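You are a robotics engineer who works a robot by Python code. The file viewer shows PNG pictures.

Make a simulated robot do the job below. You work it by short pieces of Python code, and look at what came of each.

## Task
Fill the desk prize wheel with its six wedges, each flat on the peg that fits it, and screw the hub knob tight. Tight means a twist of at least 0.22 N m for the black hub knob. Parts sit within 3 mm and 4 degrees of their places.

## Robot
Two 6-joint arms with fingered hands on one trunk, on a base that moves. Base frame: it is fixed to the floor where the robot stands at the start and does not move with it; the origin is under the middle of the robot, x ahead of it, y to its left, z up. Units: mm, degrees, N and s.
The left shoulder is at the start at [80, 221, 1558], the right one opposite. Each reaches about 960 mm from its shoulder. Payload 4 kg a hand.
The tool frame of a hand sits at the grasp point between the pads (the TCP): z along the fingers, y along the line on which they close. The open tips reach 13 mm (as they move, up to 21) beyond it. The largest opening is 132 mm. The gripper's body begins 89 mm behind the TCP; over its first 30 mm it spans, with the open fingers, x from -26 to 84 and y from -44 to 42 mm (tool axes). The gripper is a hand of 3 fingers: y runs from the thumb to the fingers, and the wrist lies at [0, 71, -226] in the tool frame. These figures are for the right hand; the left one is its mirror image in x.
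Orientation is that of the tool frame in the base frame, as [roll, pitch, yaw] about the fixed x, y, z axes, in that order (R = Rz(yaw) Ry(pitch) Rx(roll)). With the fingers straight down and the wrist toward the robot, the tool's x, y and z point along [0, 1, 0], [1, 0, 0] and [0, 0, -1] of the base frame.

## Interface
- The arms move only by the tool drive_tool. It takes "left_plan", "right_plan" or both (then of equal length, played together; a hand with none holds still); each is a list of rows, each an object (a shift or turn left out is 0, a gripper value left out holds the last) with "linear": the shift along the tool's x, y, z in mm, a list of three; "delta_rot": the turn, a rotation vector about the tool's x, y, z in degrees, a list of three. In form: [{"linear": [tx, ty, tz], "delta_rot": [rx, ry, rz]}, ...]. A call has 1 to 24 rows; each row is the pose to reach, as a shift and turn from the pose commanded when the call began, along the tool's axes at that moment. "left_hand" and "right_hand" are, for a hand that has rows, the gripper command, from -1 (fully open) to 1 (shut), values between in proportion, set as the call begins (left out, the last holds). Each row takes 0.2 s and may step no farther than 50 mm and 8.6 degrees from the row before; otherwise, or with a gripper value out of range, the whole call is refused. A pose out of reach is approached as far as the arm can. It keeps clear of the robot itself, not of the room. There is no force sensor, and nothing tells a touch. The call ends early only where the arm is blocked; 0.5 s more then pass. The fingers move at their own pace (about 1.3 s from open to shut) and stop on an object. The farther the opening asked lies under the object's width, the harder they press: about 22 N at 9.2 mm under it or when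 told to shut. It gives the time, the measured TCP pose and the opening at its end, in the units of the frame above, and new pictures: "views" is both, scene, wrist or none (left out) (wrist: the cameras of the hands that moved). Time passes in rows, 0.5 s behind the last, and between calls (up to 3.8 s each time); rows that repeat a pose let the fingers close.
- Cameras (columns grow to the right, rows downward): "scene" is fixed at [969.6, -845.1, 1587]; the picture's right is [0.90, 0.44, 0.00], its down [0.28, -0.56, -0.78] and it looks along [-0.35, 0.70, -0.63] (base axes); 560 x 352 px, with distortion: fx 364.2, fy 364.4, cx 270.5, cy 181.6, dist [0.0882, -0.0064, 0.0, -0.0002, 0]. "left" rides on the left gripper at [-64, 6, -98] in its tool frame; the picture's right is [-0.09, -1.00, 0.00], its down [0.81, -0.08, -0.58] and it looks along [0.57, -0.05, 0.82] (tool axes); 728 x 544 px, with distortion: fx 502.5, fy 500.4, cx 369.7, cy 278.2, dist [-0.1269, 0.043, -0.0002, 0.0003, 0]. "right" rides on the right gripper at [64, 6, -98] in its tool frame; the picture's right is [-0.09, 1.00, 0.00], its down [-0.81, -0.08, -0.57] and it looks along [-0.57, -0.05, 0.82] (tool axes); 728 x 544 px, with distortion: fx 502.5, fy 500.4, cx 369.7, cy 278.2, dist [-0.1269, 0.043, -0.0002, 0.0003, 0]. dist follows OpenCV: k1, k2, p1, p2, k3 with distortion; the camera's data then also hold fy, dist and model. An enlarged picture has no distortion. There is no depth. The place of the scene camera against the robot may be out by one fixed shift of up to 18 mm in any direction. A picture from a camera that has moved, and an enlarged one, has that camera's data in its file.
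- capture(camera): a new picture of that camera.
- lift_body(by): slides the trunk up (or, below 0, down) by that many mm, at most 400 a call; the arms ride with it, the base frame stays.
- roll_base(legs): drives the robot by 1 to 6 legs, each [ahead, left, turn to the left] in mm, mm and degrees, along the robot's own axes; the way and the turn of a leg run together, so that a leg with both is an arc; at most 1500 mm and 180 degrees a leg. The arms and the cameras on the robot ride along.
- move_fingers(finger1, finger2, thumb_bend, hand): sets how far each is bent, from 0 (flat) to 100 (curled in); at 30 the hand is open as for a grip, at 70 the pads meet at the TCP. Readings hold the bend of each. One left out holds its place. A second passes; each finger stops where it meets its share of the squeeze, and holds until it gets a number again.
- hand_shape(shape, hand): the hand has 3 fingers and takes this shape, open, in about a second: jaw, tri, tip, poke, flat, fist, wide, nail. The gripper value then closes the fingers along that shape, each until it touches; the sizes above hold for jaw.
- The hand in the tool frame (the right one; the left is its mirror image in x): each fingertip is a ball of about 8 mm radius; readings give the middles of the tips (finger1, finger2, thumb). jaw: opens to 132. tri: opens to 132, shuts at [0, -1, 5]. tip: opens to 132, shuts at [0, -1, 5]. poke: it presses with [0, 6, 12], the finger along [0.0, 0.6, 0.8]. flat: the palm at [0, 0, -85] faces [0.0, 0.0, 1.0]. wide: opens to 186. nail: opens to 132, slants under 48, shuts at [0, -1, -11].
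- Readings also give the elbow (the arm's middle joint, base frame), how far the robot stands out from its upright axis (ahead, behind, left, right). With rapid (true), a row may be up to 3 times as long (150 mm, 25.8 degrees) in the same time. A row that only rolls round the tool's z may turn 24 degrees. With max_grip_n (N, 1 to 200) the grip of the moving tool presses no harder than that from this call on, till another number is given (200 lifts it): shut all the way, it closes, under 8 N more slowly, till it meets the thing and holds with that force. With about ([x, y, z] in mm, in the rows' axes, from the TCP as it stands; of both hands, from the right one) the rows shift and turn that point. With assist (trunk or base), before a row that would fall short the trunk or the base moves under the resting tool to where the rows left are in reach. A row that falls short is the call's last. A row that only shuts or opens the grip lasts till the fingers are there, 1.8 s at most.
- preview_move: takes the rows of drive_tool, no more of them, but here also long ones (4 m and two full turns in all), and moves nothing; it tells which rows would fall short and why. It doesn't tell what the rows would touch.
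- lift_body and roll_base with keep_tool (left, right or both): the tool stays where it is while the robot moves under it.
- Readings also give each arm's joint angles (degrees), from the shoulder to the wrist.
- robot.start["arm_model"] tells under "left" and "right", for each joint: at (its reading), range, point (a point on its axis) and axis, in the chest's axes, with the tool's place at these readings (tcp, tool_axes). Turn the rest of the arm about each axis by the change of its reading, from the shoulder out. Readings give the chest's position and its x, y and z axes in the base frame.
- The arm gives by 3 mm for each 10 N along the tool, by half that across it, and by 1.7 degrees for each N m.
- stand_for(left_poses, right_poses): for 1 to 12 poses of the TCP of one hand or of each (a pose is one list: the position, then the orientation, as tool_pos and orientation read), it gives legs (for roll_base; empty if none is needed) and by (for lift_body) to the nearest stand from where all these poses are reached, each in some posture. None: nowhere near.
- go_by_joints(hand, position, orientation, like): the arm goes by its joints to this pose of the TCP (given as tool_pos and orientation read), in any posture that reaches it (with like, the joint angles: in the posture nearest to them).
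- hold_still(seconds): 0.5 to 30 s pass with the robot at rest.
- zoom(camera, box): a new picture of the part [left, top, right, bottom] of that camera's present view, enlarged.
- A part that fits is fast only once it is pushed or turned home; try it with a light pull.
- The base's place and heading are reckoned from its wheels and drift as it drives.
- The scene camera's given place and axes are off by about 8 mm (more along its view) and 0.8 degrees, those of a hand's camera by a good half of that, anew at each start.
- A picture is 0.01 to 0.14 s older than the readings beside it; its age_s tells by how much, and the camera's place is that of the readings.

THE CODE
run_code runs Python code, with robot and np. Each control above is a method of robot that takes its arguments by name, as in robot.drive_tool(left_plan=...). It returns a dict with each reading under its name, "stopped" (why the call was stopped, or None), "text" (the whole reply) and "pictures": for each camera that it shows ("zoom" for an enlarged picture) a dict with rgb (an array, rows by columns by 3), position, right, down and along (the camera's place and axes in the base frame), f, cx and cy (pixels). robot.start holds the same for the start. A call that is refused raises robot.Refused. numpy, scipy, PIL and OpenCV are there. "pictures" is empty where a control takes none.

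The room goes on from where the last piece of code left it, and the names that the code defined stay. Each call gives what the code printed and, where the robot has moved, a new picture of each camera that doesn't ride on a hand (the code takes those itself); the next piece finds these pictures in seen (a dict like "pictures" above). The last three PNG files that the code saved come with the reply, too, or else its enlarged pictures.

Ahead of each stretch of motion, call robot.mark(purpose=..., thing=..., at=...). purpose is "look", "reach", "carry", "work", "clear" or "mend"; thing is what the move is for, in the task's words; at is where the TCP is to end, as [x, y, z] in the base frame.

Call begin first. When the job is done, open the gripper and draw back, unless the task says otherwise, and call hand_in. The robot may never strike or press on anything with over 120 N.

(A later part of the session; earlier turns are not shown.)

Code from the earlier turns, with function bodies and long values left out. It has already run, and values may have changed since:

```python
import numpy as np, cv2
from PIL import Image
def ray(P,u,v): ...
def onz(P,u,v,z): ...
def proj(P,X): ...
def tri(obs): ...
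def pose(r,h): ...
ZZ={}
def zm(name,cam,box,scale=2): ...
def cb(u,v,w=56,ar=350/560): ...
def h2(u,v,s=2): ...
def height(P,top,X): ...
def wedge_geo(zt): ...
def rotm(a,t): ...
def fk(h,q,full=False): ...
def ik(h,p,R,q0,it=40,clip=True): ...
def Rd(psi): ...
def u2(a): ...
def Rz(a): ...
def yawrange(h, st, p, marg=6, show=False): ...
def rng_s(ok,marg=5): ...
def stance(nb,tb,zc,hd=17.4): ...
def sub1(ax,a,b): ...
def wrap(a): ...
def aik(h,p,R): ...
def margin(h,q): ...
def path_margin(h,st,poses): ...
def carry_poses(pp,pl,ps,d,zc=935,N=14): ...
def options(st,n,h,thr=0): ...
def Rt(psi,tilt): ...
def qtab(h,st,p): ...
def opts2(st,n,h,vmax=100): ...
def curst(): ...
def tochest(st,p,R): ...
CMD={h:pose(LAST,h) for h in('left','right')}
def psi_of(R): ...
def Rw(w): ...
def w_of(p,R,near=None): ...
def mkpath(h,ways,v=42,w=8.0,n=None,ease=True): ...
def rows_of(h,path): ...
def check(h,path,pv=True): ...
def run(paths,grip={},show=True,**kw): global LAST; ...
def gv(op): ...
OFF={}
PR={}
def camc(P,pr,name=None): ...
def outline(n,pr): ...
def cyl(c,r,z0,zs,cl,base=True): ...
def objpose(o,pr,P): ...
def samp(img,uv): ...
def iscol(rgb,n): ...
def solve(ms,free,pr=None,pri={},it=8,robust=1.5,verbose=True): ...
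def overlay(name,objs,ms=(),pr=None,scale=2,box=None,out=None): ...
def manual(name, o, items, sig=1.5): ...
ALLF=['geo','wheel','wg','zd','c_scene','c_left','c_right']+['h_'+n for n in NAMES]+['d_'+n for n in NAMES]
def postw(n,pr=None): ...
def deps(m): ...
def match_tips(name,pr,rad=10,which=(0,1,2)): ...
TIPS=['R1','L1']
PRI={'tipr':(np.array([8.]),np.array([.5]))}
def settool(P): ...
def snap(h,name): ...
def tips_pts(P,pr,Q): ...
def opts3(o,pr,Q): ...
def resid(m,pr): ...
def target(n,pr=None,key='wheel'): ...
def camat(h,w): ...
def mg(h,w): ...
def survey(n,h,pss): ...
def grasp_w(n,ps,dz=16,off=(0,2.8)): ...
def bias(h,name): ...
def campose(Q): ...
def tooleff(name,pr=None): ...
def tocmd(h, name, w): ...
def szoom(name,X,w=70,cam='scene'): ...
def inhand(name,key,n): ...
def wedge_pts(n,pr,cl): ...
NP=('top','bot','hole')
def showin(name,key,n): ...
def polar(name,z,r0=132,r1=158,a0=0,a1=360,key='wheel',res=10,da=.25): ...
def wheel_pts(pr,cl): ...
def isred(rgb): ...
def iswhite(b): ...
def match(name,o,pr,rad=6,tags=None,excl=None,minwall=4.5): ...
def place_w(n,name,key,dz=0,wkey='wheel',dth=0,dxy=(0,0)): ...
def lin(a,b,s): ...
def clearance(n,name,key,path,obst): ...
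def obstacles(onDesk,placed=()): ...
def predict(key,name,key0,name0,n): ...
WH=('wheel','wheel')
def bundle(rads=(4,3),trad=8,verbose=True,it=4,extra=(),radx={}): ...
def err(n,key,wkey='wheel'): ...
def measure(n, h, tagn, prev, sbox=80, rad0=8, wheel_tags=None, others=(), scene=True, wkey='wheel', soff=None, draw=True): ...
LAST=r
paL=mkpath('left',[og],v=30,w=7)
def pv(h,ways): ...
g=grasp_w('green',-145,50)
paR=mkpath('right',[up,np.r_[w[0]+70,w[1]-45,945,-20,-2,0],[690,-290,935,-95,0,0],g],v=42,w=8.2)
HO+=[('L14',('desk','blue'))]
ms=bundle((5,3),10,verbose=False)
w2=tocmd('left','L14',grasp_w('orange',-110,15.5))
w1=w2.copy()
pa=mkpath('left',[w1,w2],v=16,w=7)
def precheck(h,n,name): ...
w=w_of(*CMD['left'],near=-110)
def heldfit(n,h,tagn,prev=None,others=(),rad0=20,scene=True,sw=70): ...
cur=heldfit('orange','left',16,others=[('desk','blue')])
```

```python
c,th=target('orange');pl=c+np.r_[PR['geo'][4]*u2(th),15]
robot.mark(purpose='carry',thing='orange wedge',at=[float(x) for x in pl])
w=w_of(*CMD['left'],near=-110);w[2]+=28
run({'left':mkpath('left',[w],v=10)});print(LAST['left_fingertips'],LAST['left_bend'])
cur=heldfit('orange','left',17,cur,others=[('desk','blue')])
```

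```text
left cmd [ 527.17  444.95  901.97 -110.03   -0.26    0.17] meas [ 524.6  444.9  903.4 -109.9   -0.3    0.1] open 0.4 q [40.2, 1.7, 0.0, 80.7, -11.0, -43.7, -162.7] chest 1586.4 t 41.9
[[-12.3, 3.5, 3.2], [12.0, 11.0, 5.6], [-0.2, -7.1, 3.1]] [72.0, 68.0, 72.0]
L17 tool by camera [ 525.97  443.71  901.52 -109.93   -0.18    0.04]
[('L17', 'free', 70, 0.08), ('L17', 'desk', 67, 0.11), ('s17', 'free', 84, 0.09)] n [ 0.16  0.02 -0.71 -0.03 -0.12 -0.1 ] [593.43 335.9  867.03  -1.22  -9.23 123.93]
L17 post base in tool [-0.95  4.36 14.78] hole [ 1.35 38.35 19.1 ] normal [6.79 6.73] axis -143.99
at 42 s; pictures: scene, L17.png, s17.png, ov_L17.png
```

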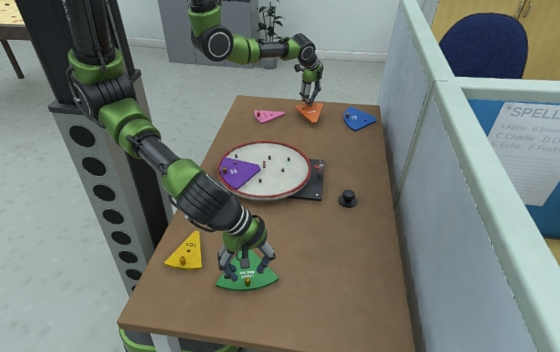

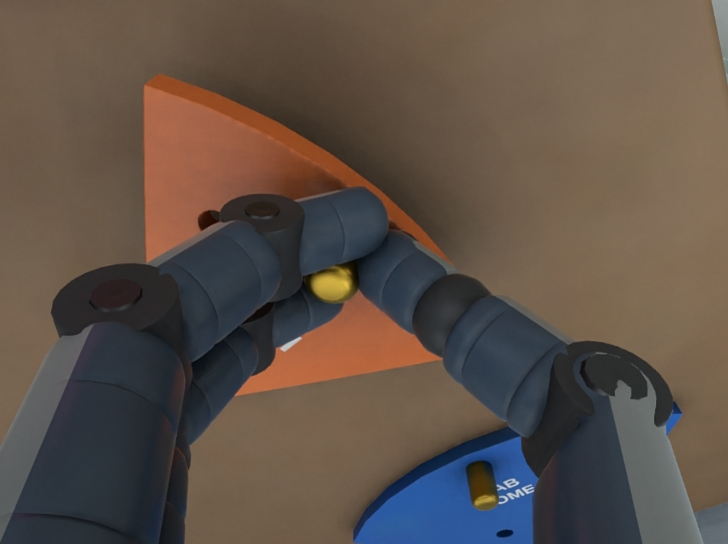

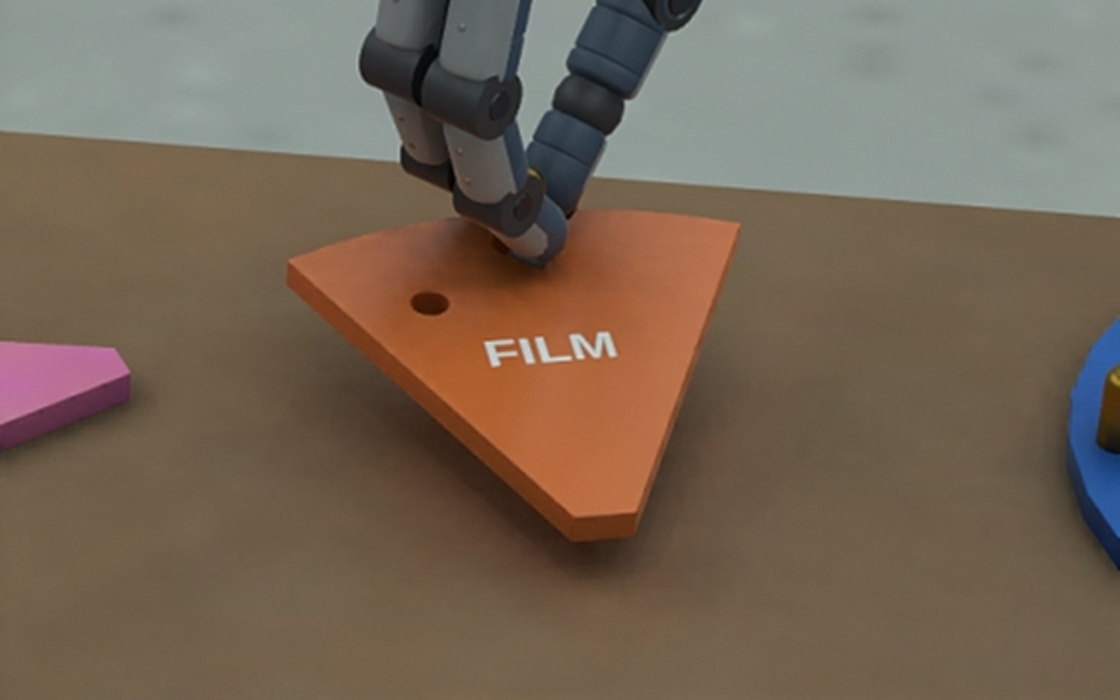

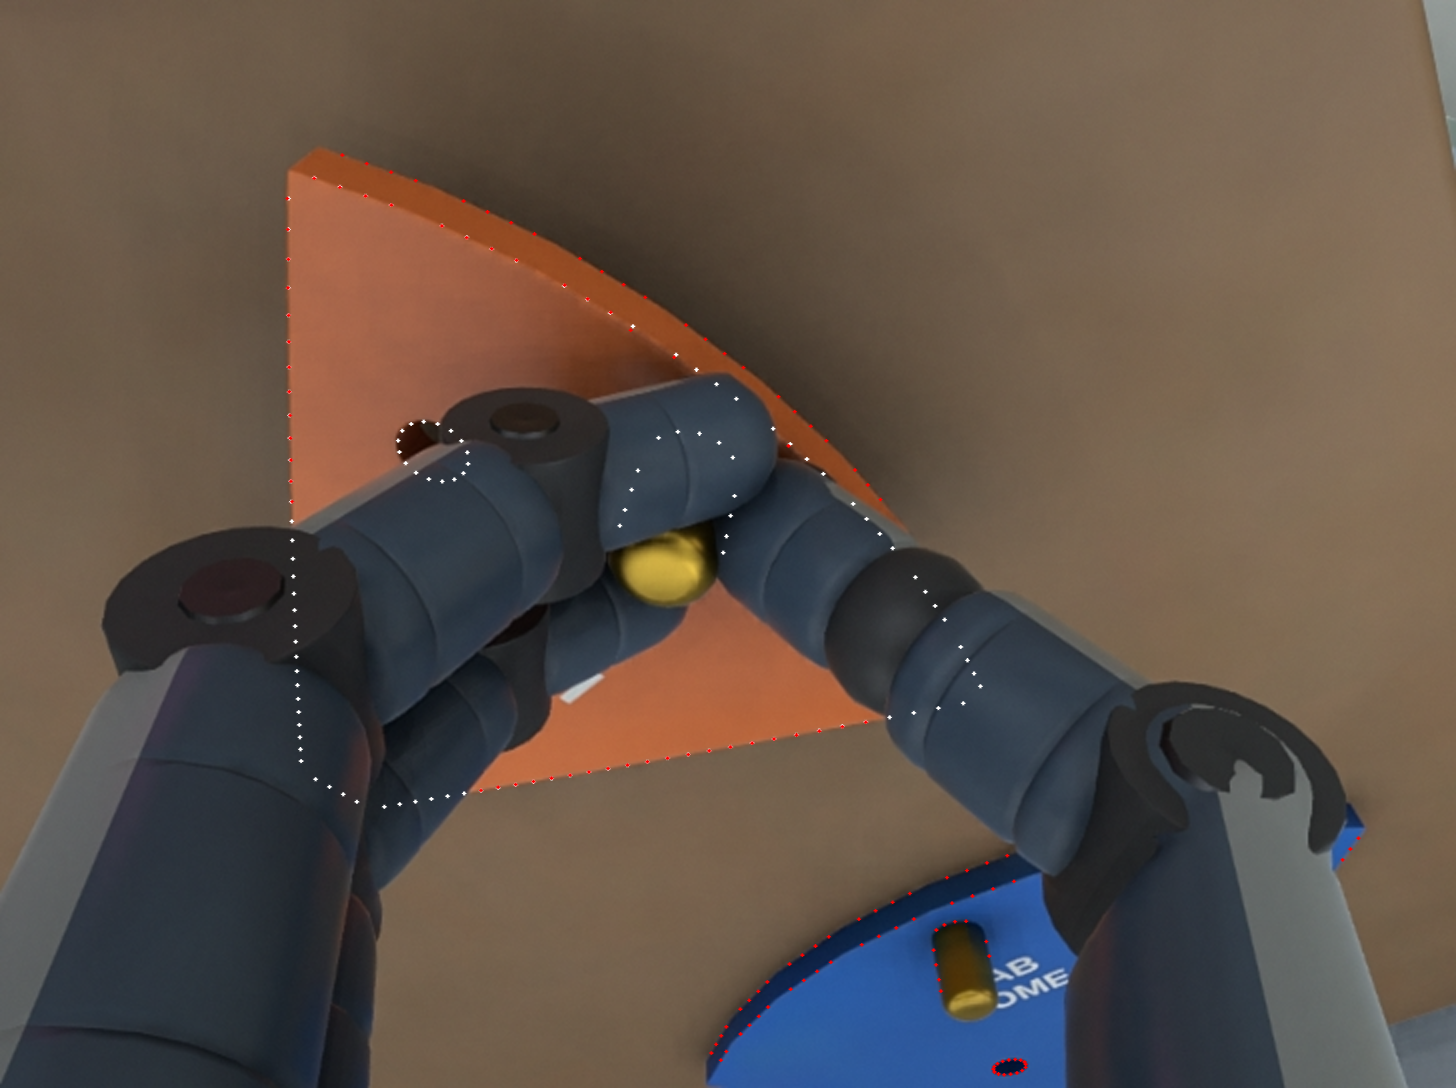

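```python
w=w_of(*CMD['left'],near=-110);w[2]-=28
robot.mark(purpose='mend',thing='orange wedge',at=[float(x) for x in w[:3]])
run({'left':mkpath('left',[w],v=10)})
run({'left':[w]},grip={'left':1},max_grip_n=200);print(LAST['left_fingertips'],LAST['left_bend'])
cur=heldfit('orange','left',18,('L16','f16'),others=[('desk','blue')])
```

```text
left cmd [ 527.17  444.95  873.97 -110.03   -0.26    0.17] meas [ 524.9  443.1  875.2 -109.9   -0.4    0.2] open 0.0 q [40.3, 3.1, 0.0, 74.2, -11.9, -38.8, -161.3] chest 1586.4 t 43.2
left cmd [ 527.17  444.95  873.97 -110.03   -0.26    0.17] meas [ 524.8  442.9  874.8 -109.8   -0.3    0. ] open 0.3 q [40.3, 3.0, 0.0, 74.2, -12.0, -38.7, -161.2] chest 1586.4 t 43.8
[[-12.2, 0.0, 2.1], [11.6, 5.2, 3.9], [0.2, -3.4, 2.0]] [74.0, 72.0, 74.0]
L18 tool by camera [ 525.61  443.89  872.92 -109.87   -0.35    0.05]
[('L18', 'free', 66, 0.08), ('L18', 'desk', 40, 0.07), ('s18', 'free', 110, 0.09)] n [-0.44  0.35 -0.4  -0.03 -0.09  0.02] [599.27 334.03 858.02   2.63  -1.3  128.04]
L18 post base in tool [-1.15 10.04 12.68] hole [ 3.87 44.   12.23] normal [ 2.59 -1.13] axis -147.96
at 44 s; pictures: scene, L18.png, s18.png, ov_L18.png
```

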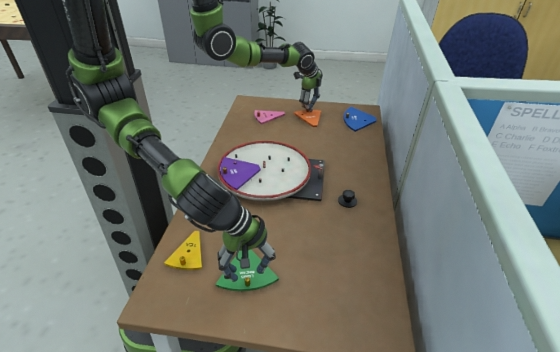

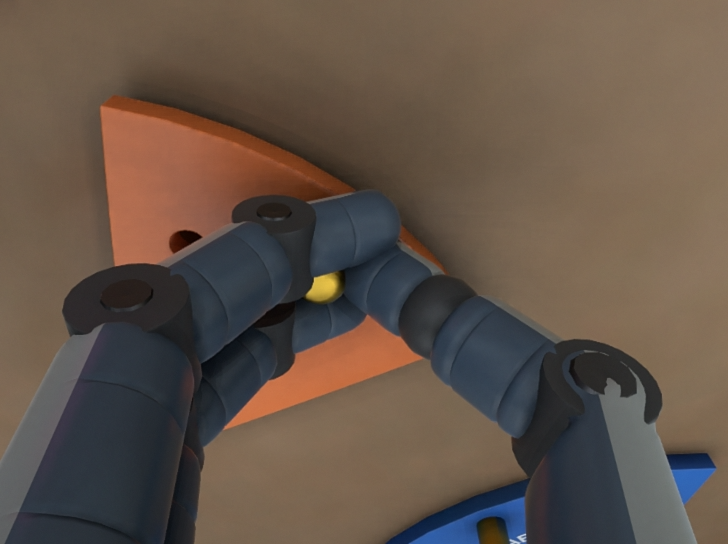

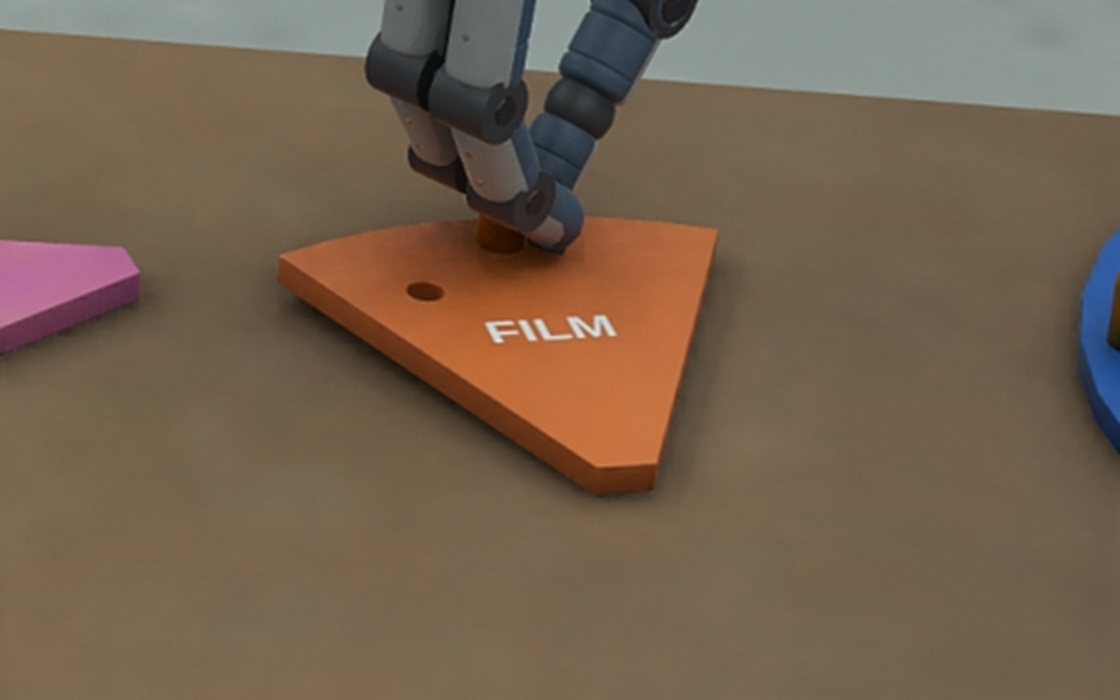

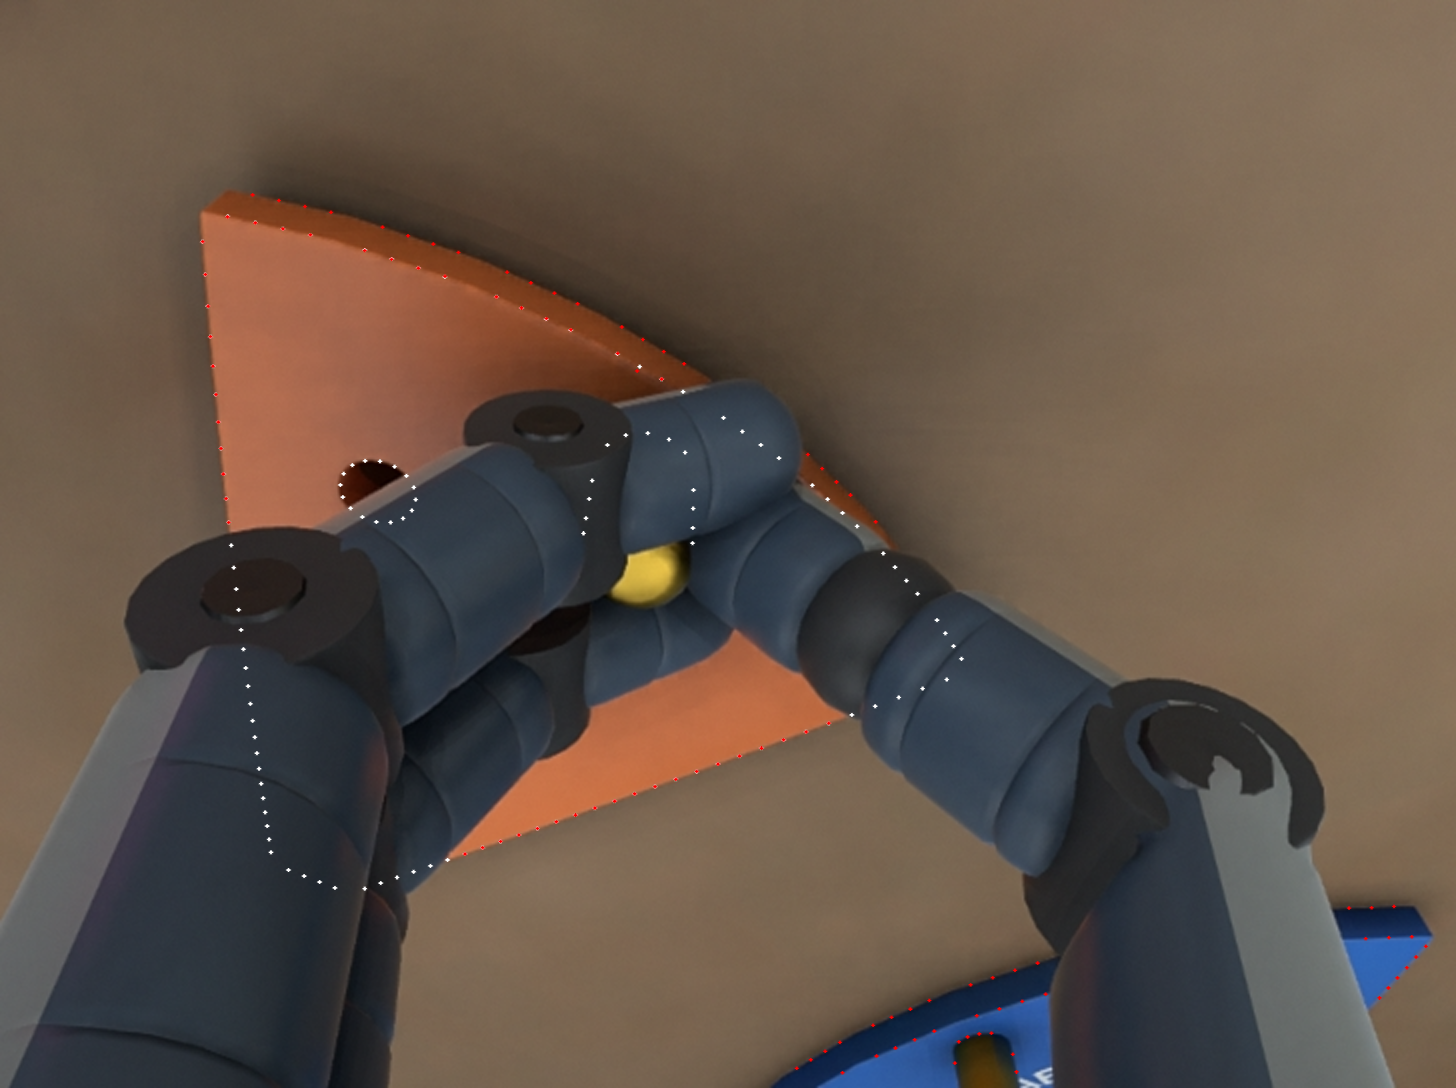

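```python
robot.mark(purpose='carry',thing='orange wedge',at=[float(x) for x in pl])
w=w_of(*CMD['left'],near=-110);a=w.copy();a[2]+=22;b=w+[-14,-45,58,4,-1,0]
run({'left':mkpath('left',[a,b],v=18)});print(LAST['left_fingertips'],LAST['left_bend'])
cur=heldfit('orange','left',19,cur,others=[('desk','blue')])
wh=place_w('orange',*cur,24);print(wh,mg('left',wh))
```

```text
left cmd [ 513.17  399.95  931.97 -106.03   -1.26    0.17] meas [ 512.9  399.4  932.8 -106.    -1.5    0. ] open 0.3 q [37.5, -5.2, 0.0, 93.4, -14.6, -52.1, -156.1] chest 1586.4 t 45.7
[[-12.2, 0.0, 2.1], [12.3, 3.4, 4.3], [-0.2, -3.3, 0.6]] [74.0, 72.0, 74.0]
L19 tool by camera [ 513.5   400.37  931.62 -106.02   -1.44   -0.06]
[('L19', 'free', 66, 0.15), ('L19', 'desk', 68, 0.16), ('s19', 'free', 139, 0.13)] n [-0.54 -0.44 -0.6  -0.13 -0.11  0.08] [593.2  295.12 916.84   4.41  -1.28 131.87]
L19 post base in tool [-1.47 10.42 12.62] hole [ 3.6  44.38 11.98] normal [ 3.49 -1.6 ] axis -148.0
[424.09  43.71 924.75 -76.29   1.6    3.5 ] (7.1, array([ -51.,  -32.,  112.,  -31., -108.,  -43.]))
at 46 s; pictures: scene, L19.png, s19.png, ov_L19.png
```

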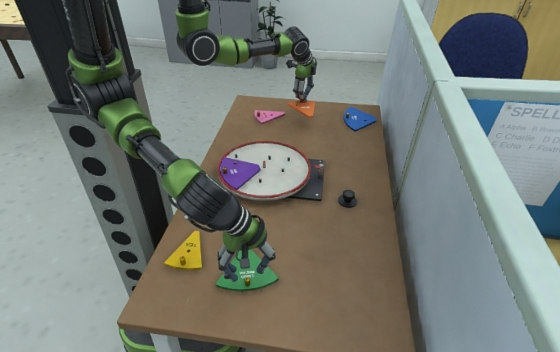

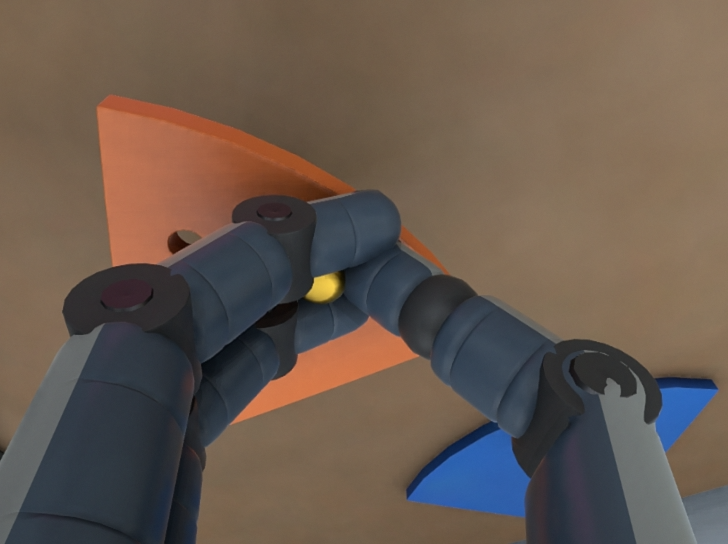

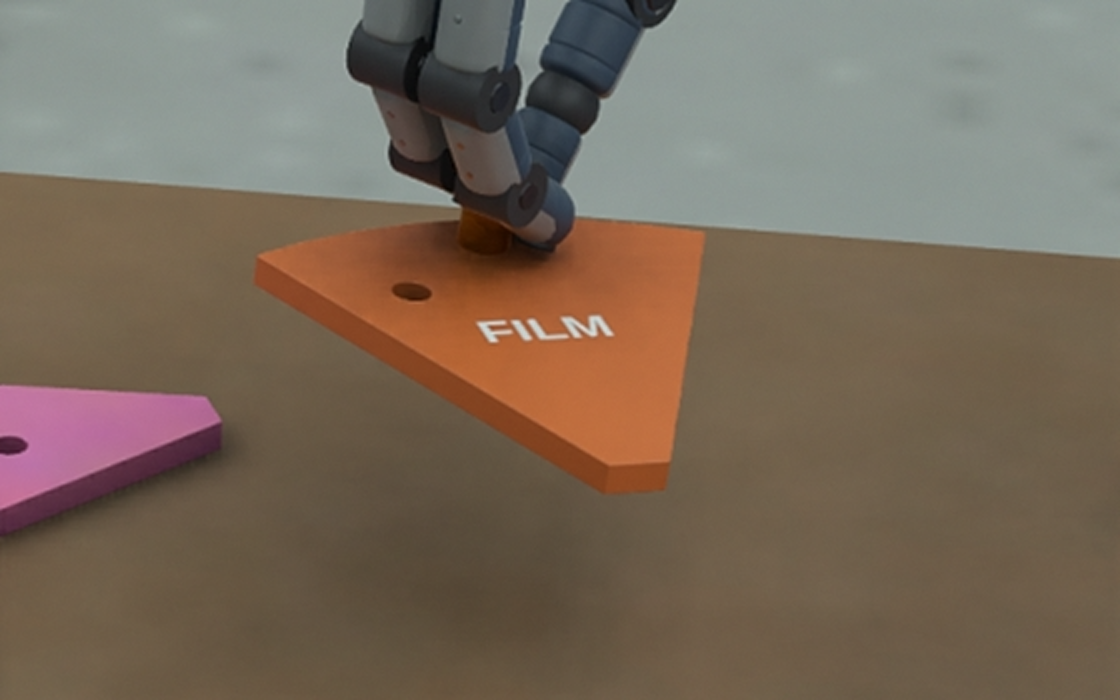

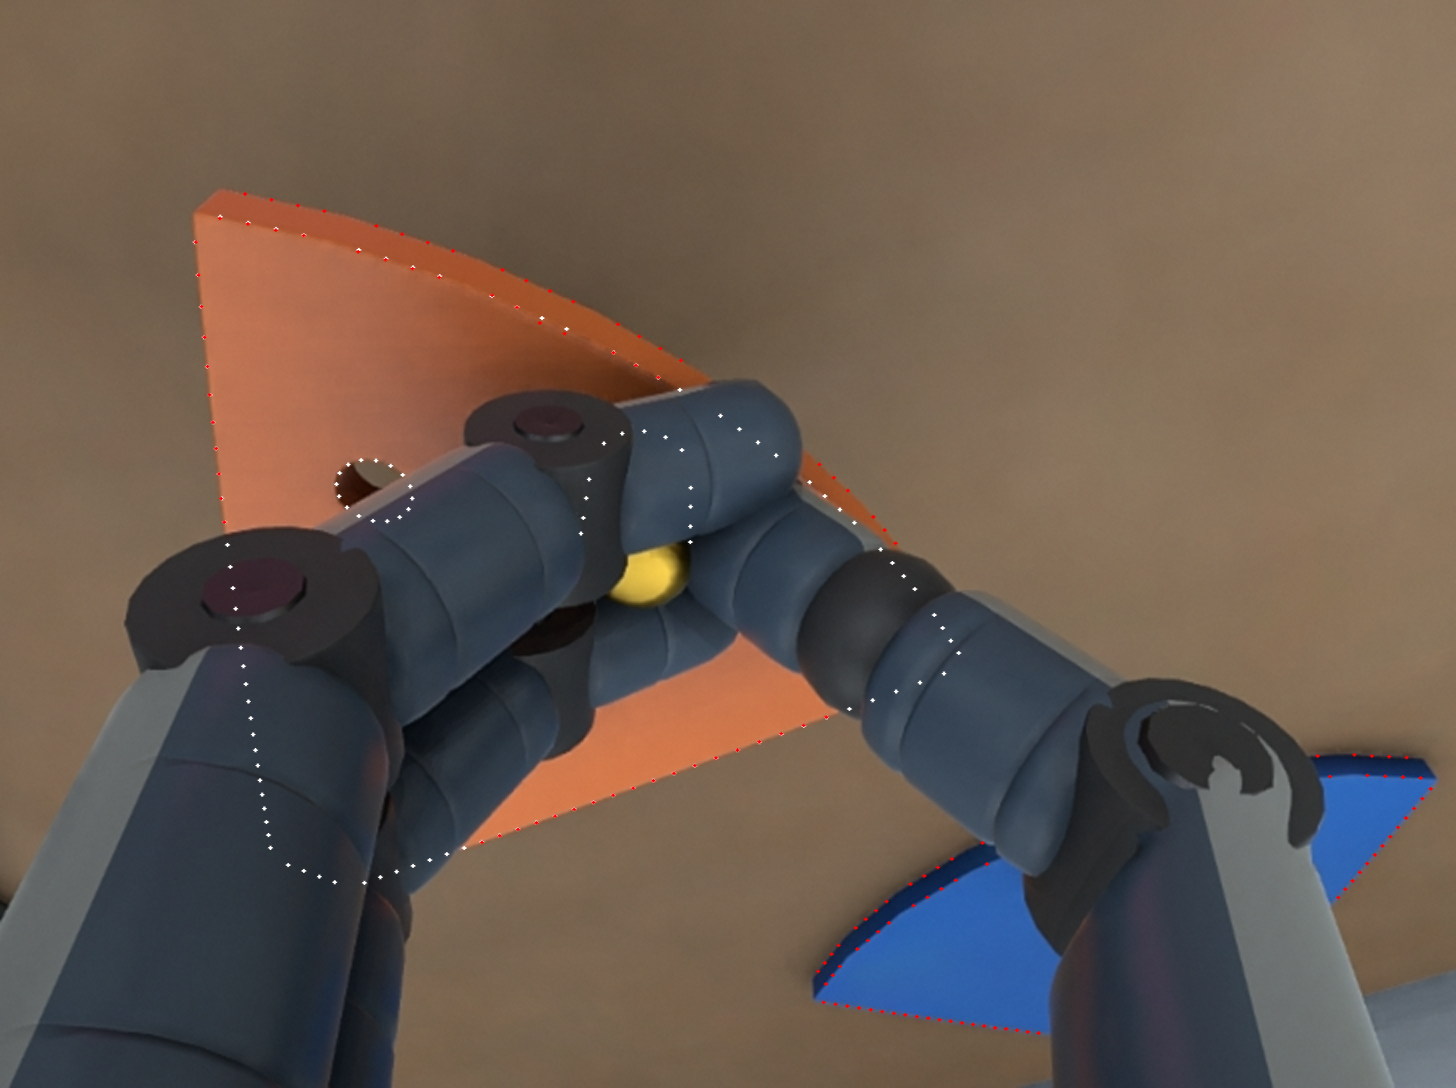

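```python
wh=place_w('orange',*cur,19);wh[:3]+=[1,0,0.5]
p0=w_of(*CMD['left'],near=-106);a=lin(p0,wh,.5);a[2]=936;a[0]+=25;b=lin(p0,wh,.9);b[2]=930;b[0]+=2
pa=mkpath('left',[a,b,wh],v=34,w=7);check('left',pa)
clearance('orange',*cur,pa,obstacles(['pink','blue','green','yellow'],['purple']))
```

```text
left 12 rows; margins [20, 29, 37, 41, 38, 36, 35, 34, 28, 19, 11, 7]
 q end [ -51.2   -32.11  110.57  -30.55 -107.32  -43.3 ]
every row is in reach
left fingertips at the last pose, as now bent (base frame): [[412.0, 41.0, 919.0], [437.0, 43.0, 918.0], [423.0, 47.0, 921.0]]
['desk 58', 'desk 59', 'desk 61', 'desk 62', 'desk 62', 'wheel 26', 'wheel 26', 'wheel 25', 'wheel 24', 'peggreen 16', 'pegorange 11', 'pegorange 6']
at 46 s; pictures: scene
```

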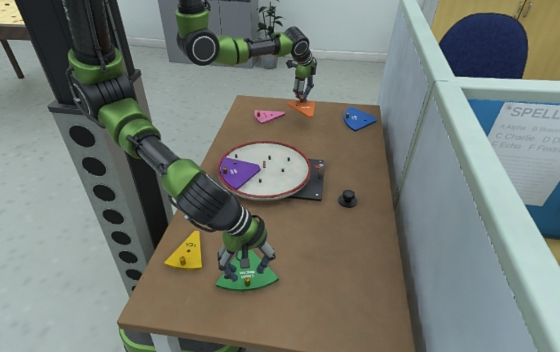

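```python
run({'left':pa})
cur=measure('orange','left',20,cur,others=[('placed','purple')],rad0=12)
```

```text
left cmd [425.09  43.71 920.25 -76.29   1.6    3.5 ] meas [423.6   44.4  921.9  -76.45   1.7    3.1 ] open 0.3 q [-51.7, -32.4, 0.0, 111.1, -30.4, -107.8, -43.2] chest 1585.8 t 49.7
L20 tool by camera [426.74  42.67 920.11 -76.47   1.62   3.1 ]
[('L20', 'free', 65, 0.15), ('L20', 'wheel', 69, 0.17), ('L20', 'placed', 15, 0.95), ('s20', 'free', 139, 0.11)] n [ 0.78 -1.57 -1.9  -0.07  0.1   0.08]
L20 post base in tool [-1.43 10.73 12.48] hole [ 3.59 44.68 11.27] normal [ 3.85 -2.6 ] axis -147.86
orange hole err (radial,tang,z) [-0.34  1.17 20.54] yaw -0.34 tilt [ 1.09 -0.15] | tip [-0.54  1.69 19.67] c1 [-0.84  1.05 18.99] mid [-0.49  0.97 20.13] c9 [-0.15  1.03 21.21]
at 50 s; pictures: scene, s20.png, ov_L20.png, ov_s20.png
```

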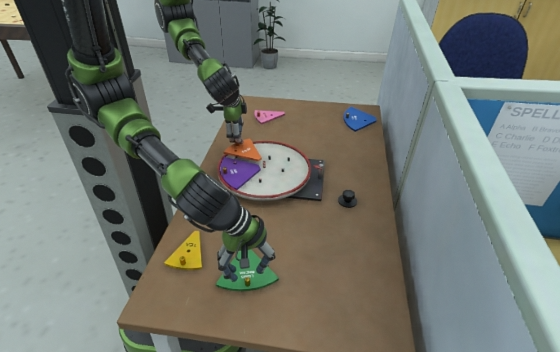

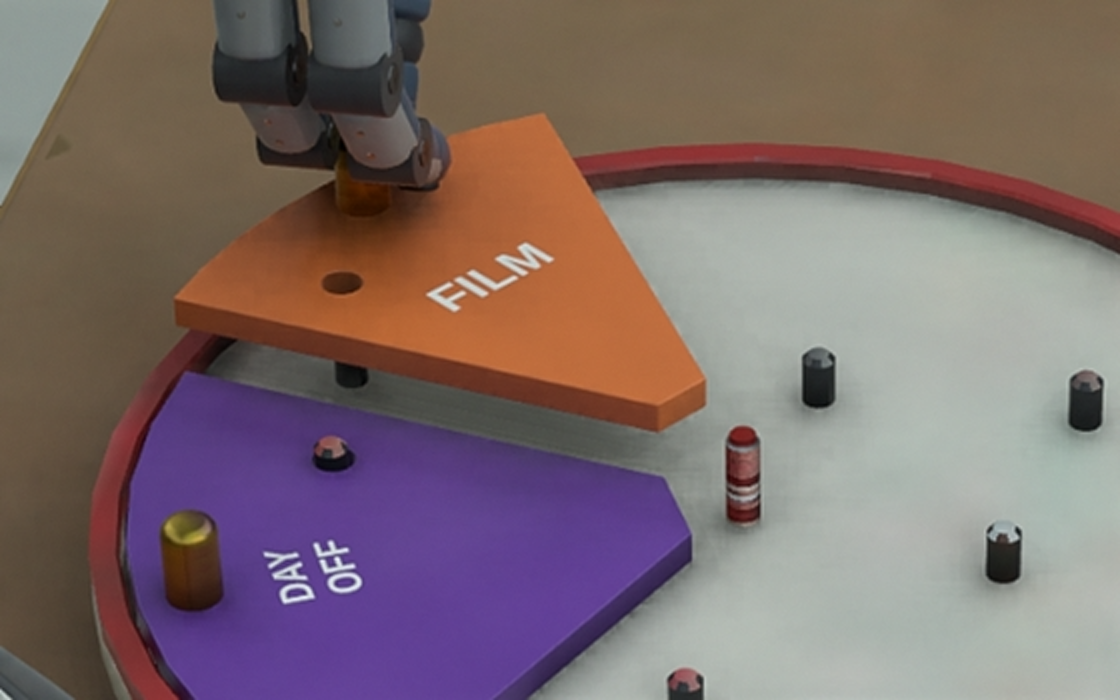

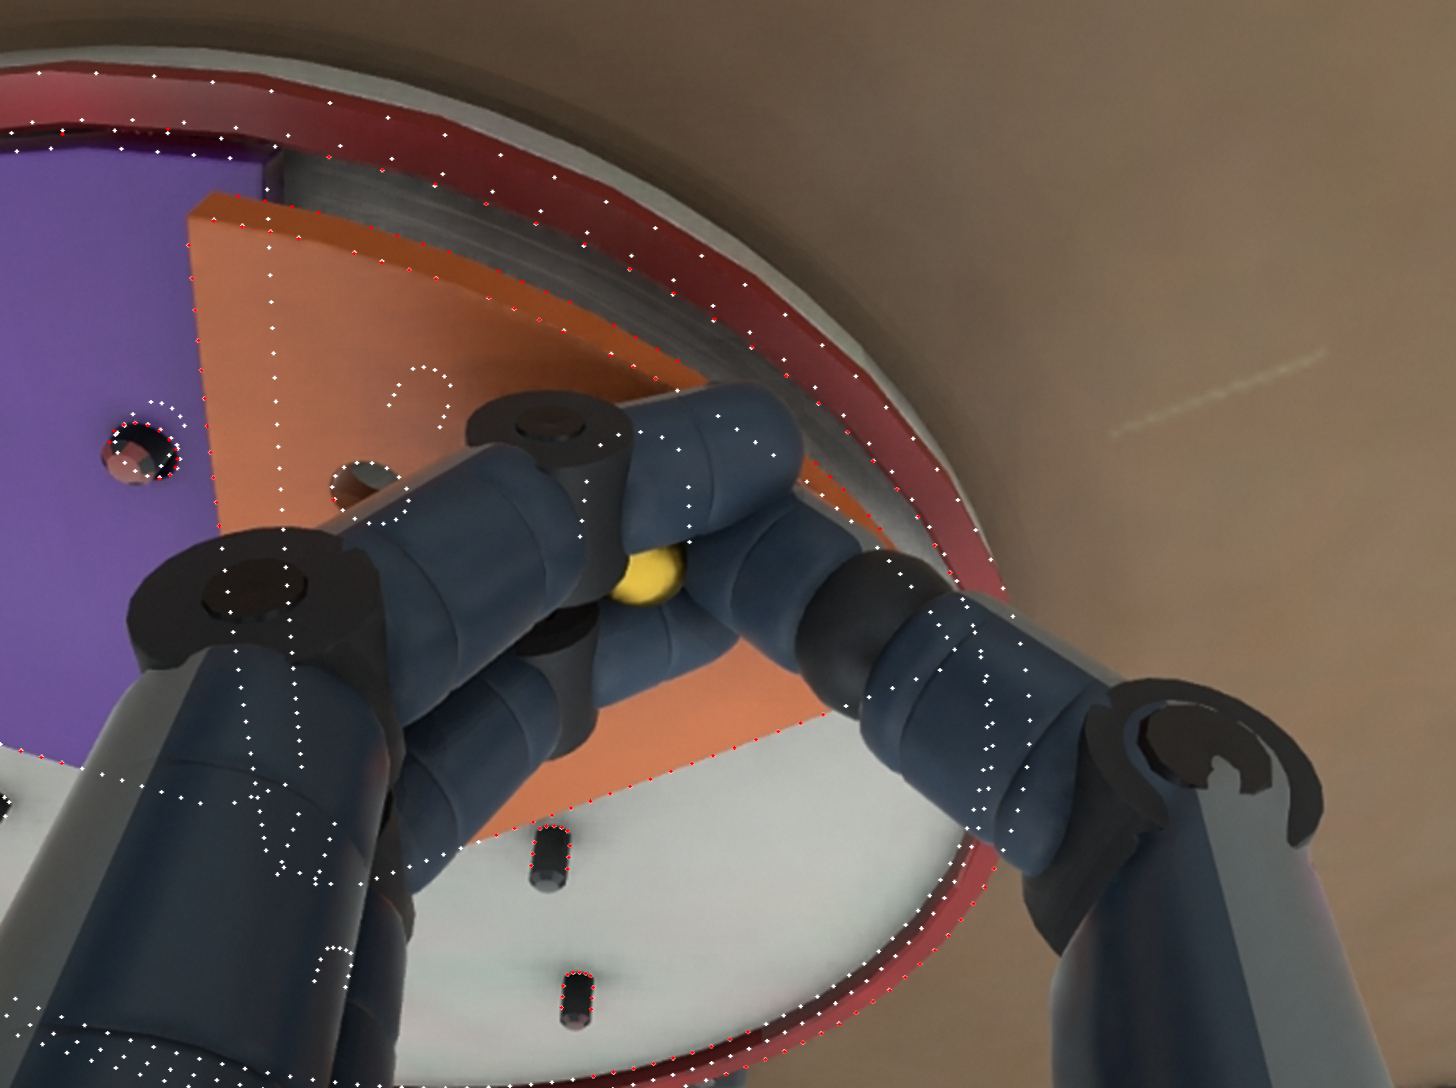

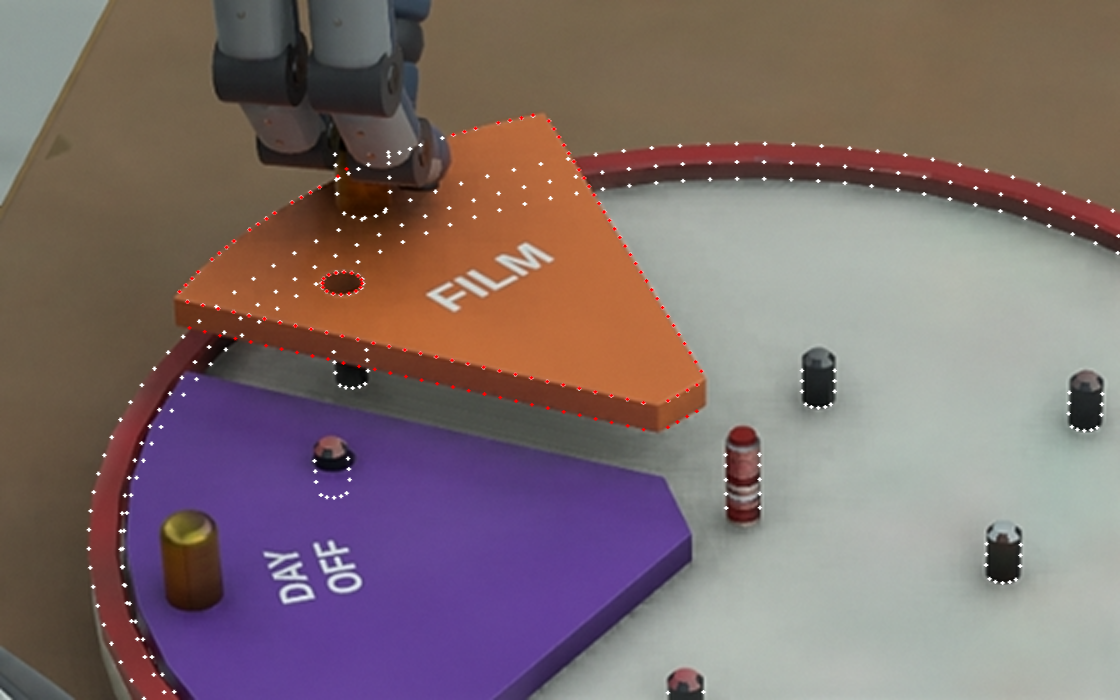

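```python
for k in list(PRI):
    if k.startswith('n_'):PRI[k]=(np.zeros(6),np.r_[[1.0]*3,[.12]*3])
def snap(h,name):
    P=dict(robot.capture(camera=h)['pictures'][h]);P['hand']=h;settool(P);P['tips']=np.array(LAST[h+'_fingertips']);ZZ[name]=P
    PR['n_'+name]=np.zeros(6);PRI['n_'+name]=(np.zeros(6),np.r_[[1.0]*3,[.12]*3])
    Image.fromarray(P['rgb']).save(name+'.png');print(name,'tool by camera',w_of(P['tp'],P['tR']));return P
o=('free','orange','f20')
HO+=[('L20',o,NP),('s20',o,NP),('L20',WH),('L20',('placed','purple'),('top','bot')),('s20',('placed','purple'),('top','bot','post')),('s20',WH),('L15',('desk','orange')),('L15',('desk','blue'))];TIPS.append('L15')
ms=bundle((4,3),10)
overlay('L20',[o,WH,('placed','purple')],ms);print(PR['n_L20']);err('orange','f20');showin('L20','f20','orange')
def perr(n):
    d=PR['p_'+n];PR['_t']=np.r_[d[:2],PR['wheel'][2]+PR['geo'][3],0,0,d[2]];err(n,'_t')
perr('purple')
```

```text
med px [('orange', 170, 0.14), ('purple', 154, 0.1), ('pink', 167, 0.15), ('blue', 162, 0.11), ('yellow', 114, 0.11), ('green', 157, 0.08), ('wheelL', 86, 0.21), ('wheelR', 91, 0.12), ('Z6', 216, 0.14), ('R2', 99, 0.06), ('L1', 20, 0.04), ('L1', 33, 0.03), ('R3', 87, 0.1), ('R4', 48, 0.08), ('R7', 16, 0.06), ('s7', 139, 0.12), ('R7', 5, 0.28), ('s7', 81, 0.18), ('R7', 64, 0.11), ('R13', 105, 0.07), ('L14', 92, 0.08), ('s14', 140, 0.12), ('s14', 201, 0.13), ('L14', 139, 0.09), ('L20', 64, 0.1), ('s20', 139, 0.09), ('L20', 69, 0.1), ('L20', 3, 0.65), ('s20', 90, 0.21), ('s20', 77, 0.17), ('L15', 78, 0.07), ('L15', 36, 0.08), ('R1', 31, 2.29), ('L1', 26, 1.15), ('R3', 23, 1.94), ('R4', 28, 1.01), ('L14', 14, 1.07), ('L15', 6, 0.49)]
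geo [139.95  19.48   0.71   7.42 127.11   6.28   4.84] +- [0.13 0.05 0.02 0.02 0.12 0.02 0.01]
wheel [546.72  -5.86 880.32 136.72] +- [0.38 0.39 0.51 0.05]
wg [  3.85   3.84 140.86 147.86   4.92   5.87] +- [0.02 0.03 0.13 0.14 0.07 0.06]
zd [858.02] +- [0.5]
c_scene [ 8.44 -0.61  8.27 -0.25  0.25  0.04] +- [0.81 0.5  1.   0.01 0.04 0.03]
c_left [ 0.91 -2.2  -0.03  0.1   0.67  0.33] +- [0.24 0.24 0.38 0.07 0.08 0.07]
c_right [ 1.65  6.37 -2.36  0.3  -0.38 -0.27] +- [0.2  0.23 0.38 0.07 0.07 0.06]
h_orange [104.84  26.17] +- [0.11 0.04]
h_purple [ 86.17 -40.21] +- [0.09 0.05]
h_pink [73.94  3.97] +- [0.09 0.05]
h_blue [59.1  19.18] +- [0.07 0.06]
h_yellow [88.07 -0.05] +- [0.09 0.05]
h_green [49.5  -7.01] +- [0.06 0.03]
d_orange [592.71 334.53 121.45] +- [0.47 0.49 0.05]
d_purple [ 836.64 -291.54    1.45] +- [0.46 0.45 0.05]
d_pink [ 452.42  401.72 -137.86] +- [0.53 0.56 0.08]
d_blue [ 798.51  507.32 -158.61] +- [0.58 0.6  0.06]
d_yellow [ 493.5  -294.36  -72.29] +- [0.45 0.45 0.06]
d_green [ 634.74 -291.93  -57.52] +- [0.43 0.43 0.05]
tipr [8.13] +- [0.12]
f20 [546.68  -7.76 907.59   1.08  -0.15 161.45] +- [0.38 0.4  0.51 0.04 0.04 0.06]
f7 [ 548.28  -10.65  912.28    0.3    -1.3  -136.31] +- [0.38 0.4  0.51 0.04 0.05 0.06]
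p_purple [ 547.2    -5.9  -136.48] +- [0.38 0.4  0.06]
[ 0.79 -1.34 -2.01 -0.01  0.11  0.  ]
orange hole err (radial,tang,z) [-0.44  1.33 20.62] yaw -0.27 tilt [ 1.08 -0.15] | tip [-0.6   1.74 19.75] c1 [-0.83  1.24 19.09] mid [-0.56  1.17 20.22] c9 [-0.29  1.22 21.29]
L20 post base in tool [-1.23 10.76 12.6 ] hole [ 3.75 44.73 11.41] normal [ 3.8  -2.54] axis -147.81
purple hole err (radial,tang,z) [-0.81 -0.68  0.  ] yaw -0.69 tilt [0. 0.] | tip [-0.45  0.17  0.  ] c1 [-1.35 -0.98  0.  ] mid [-0.32 -1.33  0.  ] c9 [ 0.7  -0.99  0.  ]
at 50 s; pictures: ov_L20.png
```

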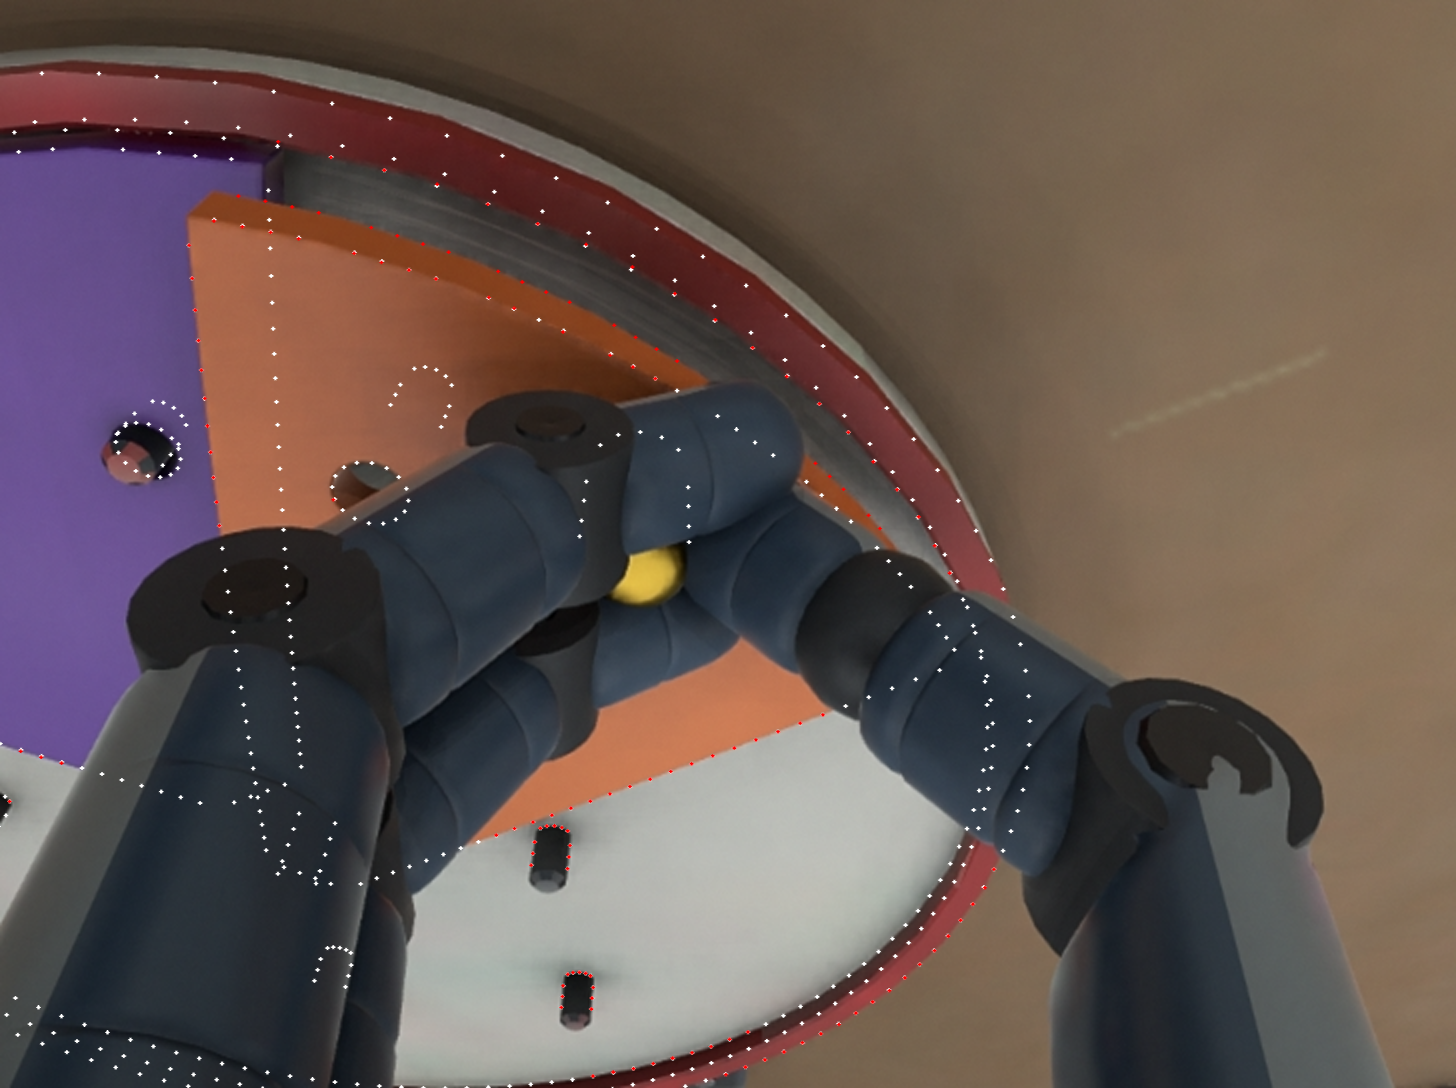

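```python
PR['seat']=np.array([0.55]);ALLF.append('seat')
_objpose=objpose
def objpose(o,pr,P):
    if o[0]=='placed': d=pr['p_'+o[1]];return np.r_[d[:2],pr['wheel'][2]+pr['geo'][3]+pr['seat'][0]],Rz(d[2])
    return _objpose(o,pr,P)
_deps2=deps
def deps(m): return _deps2(m)|({'seat'} if m['o'][0]=='placed' else set())
def target(n,pr=None,key='wheel'):
    pr=pr or PR;w=pr[key];return np.r_[w[:2],w[2]+pr['geo'][3]+pr['seat'][0]],w[3]+OFF[n]
def perr(n):
    d=PR['p_'+n];PR['_t']=np.r_[d[:2],target(n)[0][2],0,0,d[2]];err(n,'_t')
PRI['seat']=(np.array([.55]),np.array([.15]))
HO=[(e[0],e[1],('top','bot','hole')) if e[:2]==('L20',('placed','purple')) else e for e in HO]
ms=bundle((4,3),10,verbose=False);print(PR['seat'],PR['wheel']);perr('purple');err('orange','f20')
def descend(n,h,cur,zs,rad=0,tan=0,dth=0):
    c,th=target(n);dxy=rad*u2(th)+tan*u2(th+90)
    pa=[tocmd(h,cur[0],place_w(n,*cur,z,dxy=dxy,dth=dth)) for z in zs]
    print('shift',pa[-1]-w_of(*CMD[h],near=pa[-1][3]));run({h:pa})
descend('orange','left',cur,[18,15,12,9.5],rad=-.1,tan=-.4,dth=-.2)
cur=measure('orange','left',21,cur,others=[('placed','purple')])
```

```text
[0.37] [546.64  -5.78 880.29 136.72]
purple hole err (radial,tang,z) [-0.7  -0.26  0.  ] yaw -0.69 tilt [0. 0.] | tip [-0.34  0.58  0.  ] c1 [-1.23 -0.56  0.  ] mid [-0.22 -0.91  0.  ] c9 [ 0.8  -0.57  0.  ]
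orange hole err (radial,tang,z) [-0.47  1.34 20.3 ] yaw -0.23 tilt [ 1.09 -0.17] | tip [-0.6   1.7  19.41] c1 [-0.81  1.26 18.76] mid [-0.58  1.2  19.91] c9 [-0.34  1.24 20.98]
shift [  0.06   1.54 -10.22   0.02   0.83   0.72]
left cmd [425.15  45.25 910.03 -76.27   2.43   4.22] meas [423.6   44.3  910.1  -76.31   2.6    4.  ] open 0.3 q [-52.9, -31.9, 0.0, 108.7, -30.5, -106.9, -40.9] chest 1585.8 t 50.8
L21 tool by camera [424.07  43.9  908.14 -76.42   2.52   3.98]
[('L21', 'free', 64, 0.1), ('L21', 'wheel', 60, 0.16), ('L21', 'placed', 16, 0.25), ('s21', 'free', 138, 0.13)] n [ 0.06  1.64 -1.24  0.08  0.06 -0.06]
L21 post base in tool [-1.33 10.72 12.49] hole [ 3.62 44.69 11.23] normal [ 3.84 -2.68] axis -147.75
orange hole err (radial,tang,z) [-0.25 -0.08  9.06] yaw -0.23 tilt [0.11 0.14] | tip [-0.38  0.27  9.21] c1 [-0.59 -0.17  8.84] mid [-0.35 -0.22  8.93] c9 [-0.12 -0.17  9.07]
at 51 s; pictures: scene, s21.png, ov_L21.png, ov_s21.png
```

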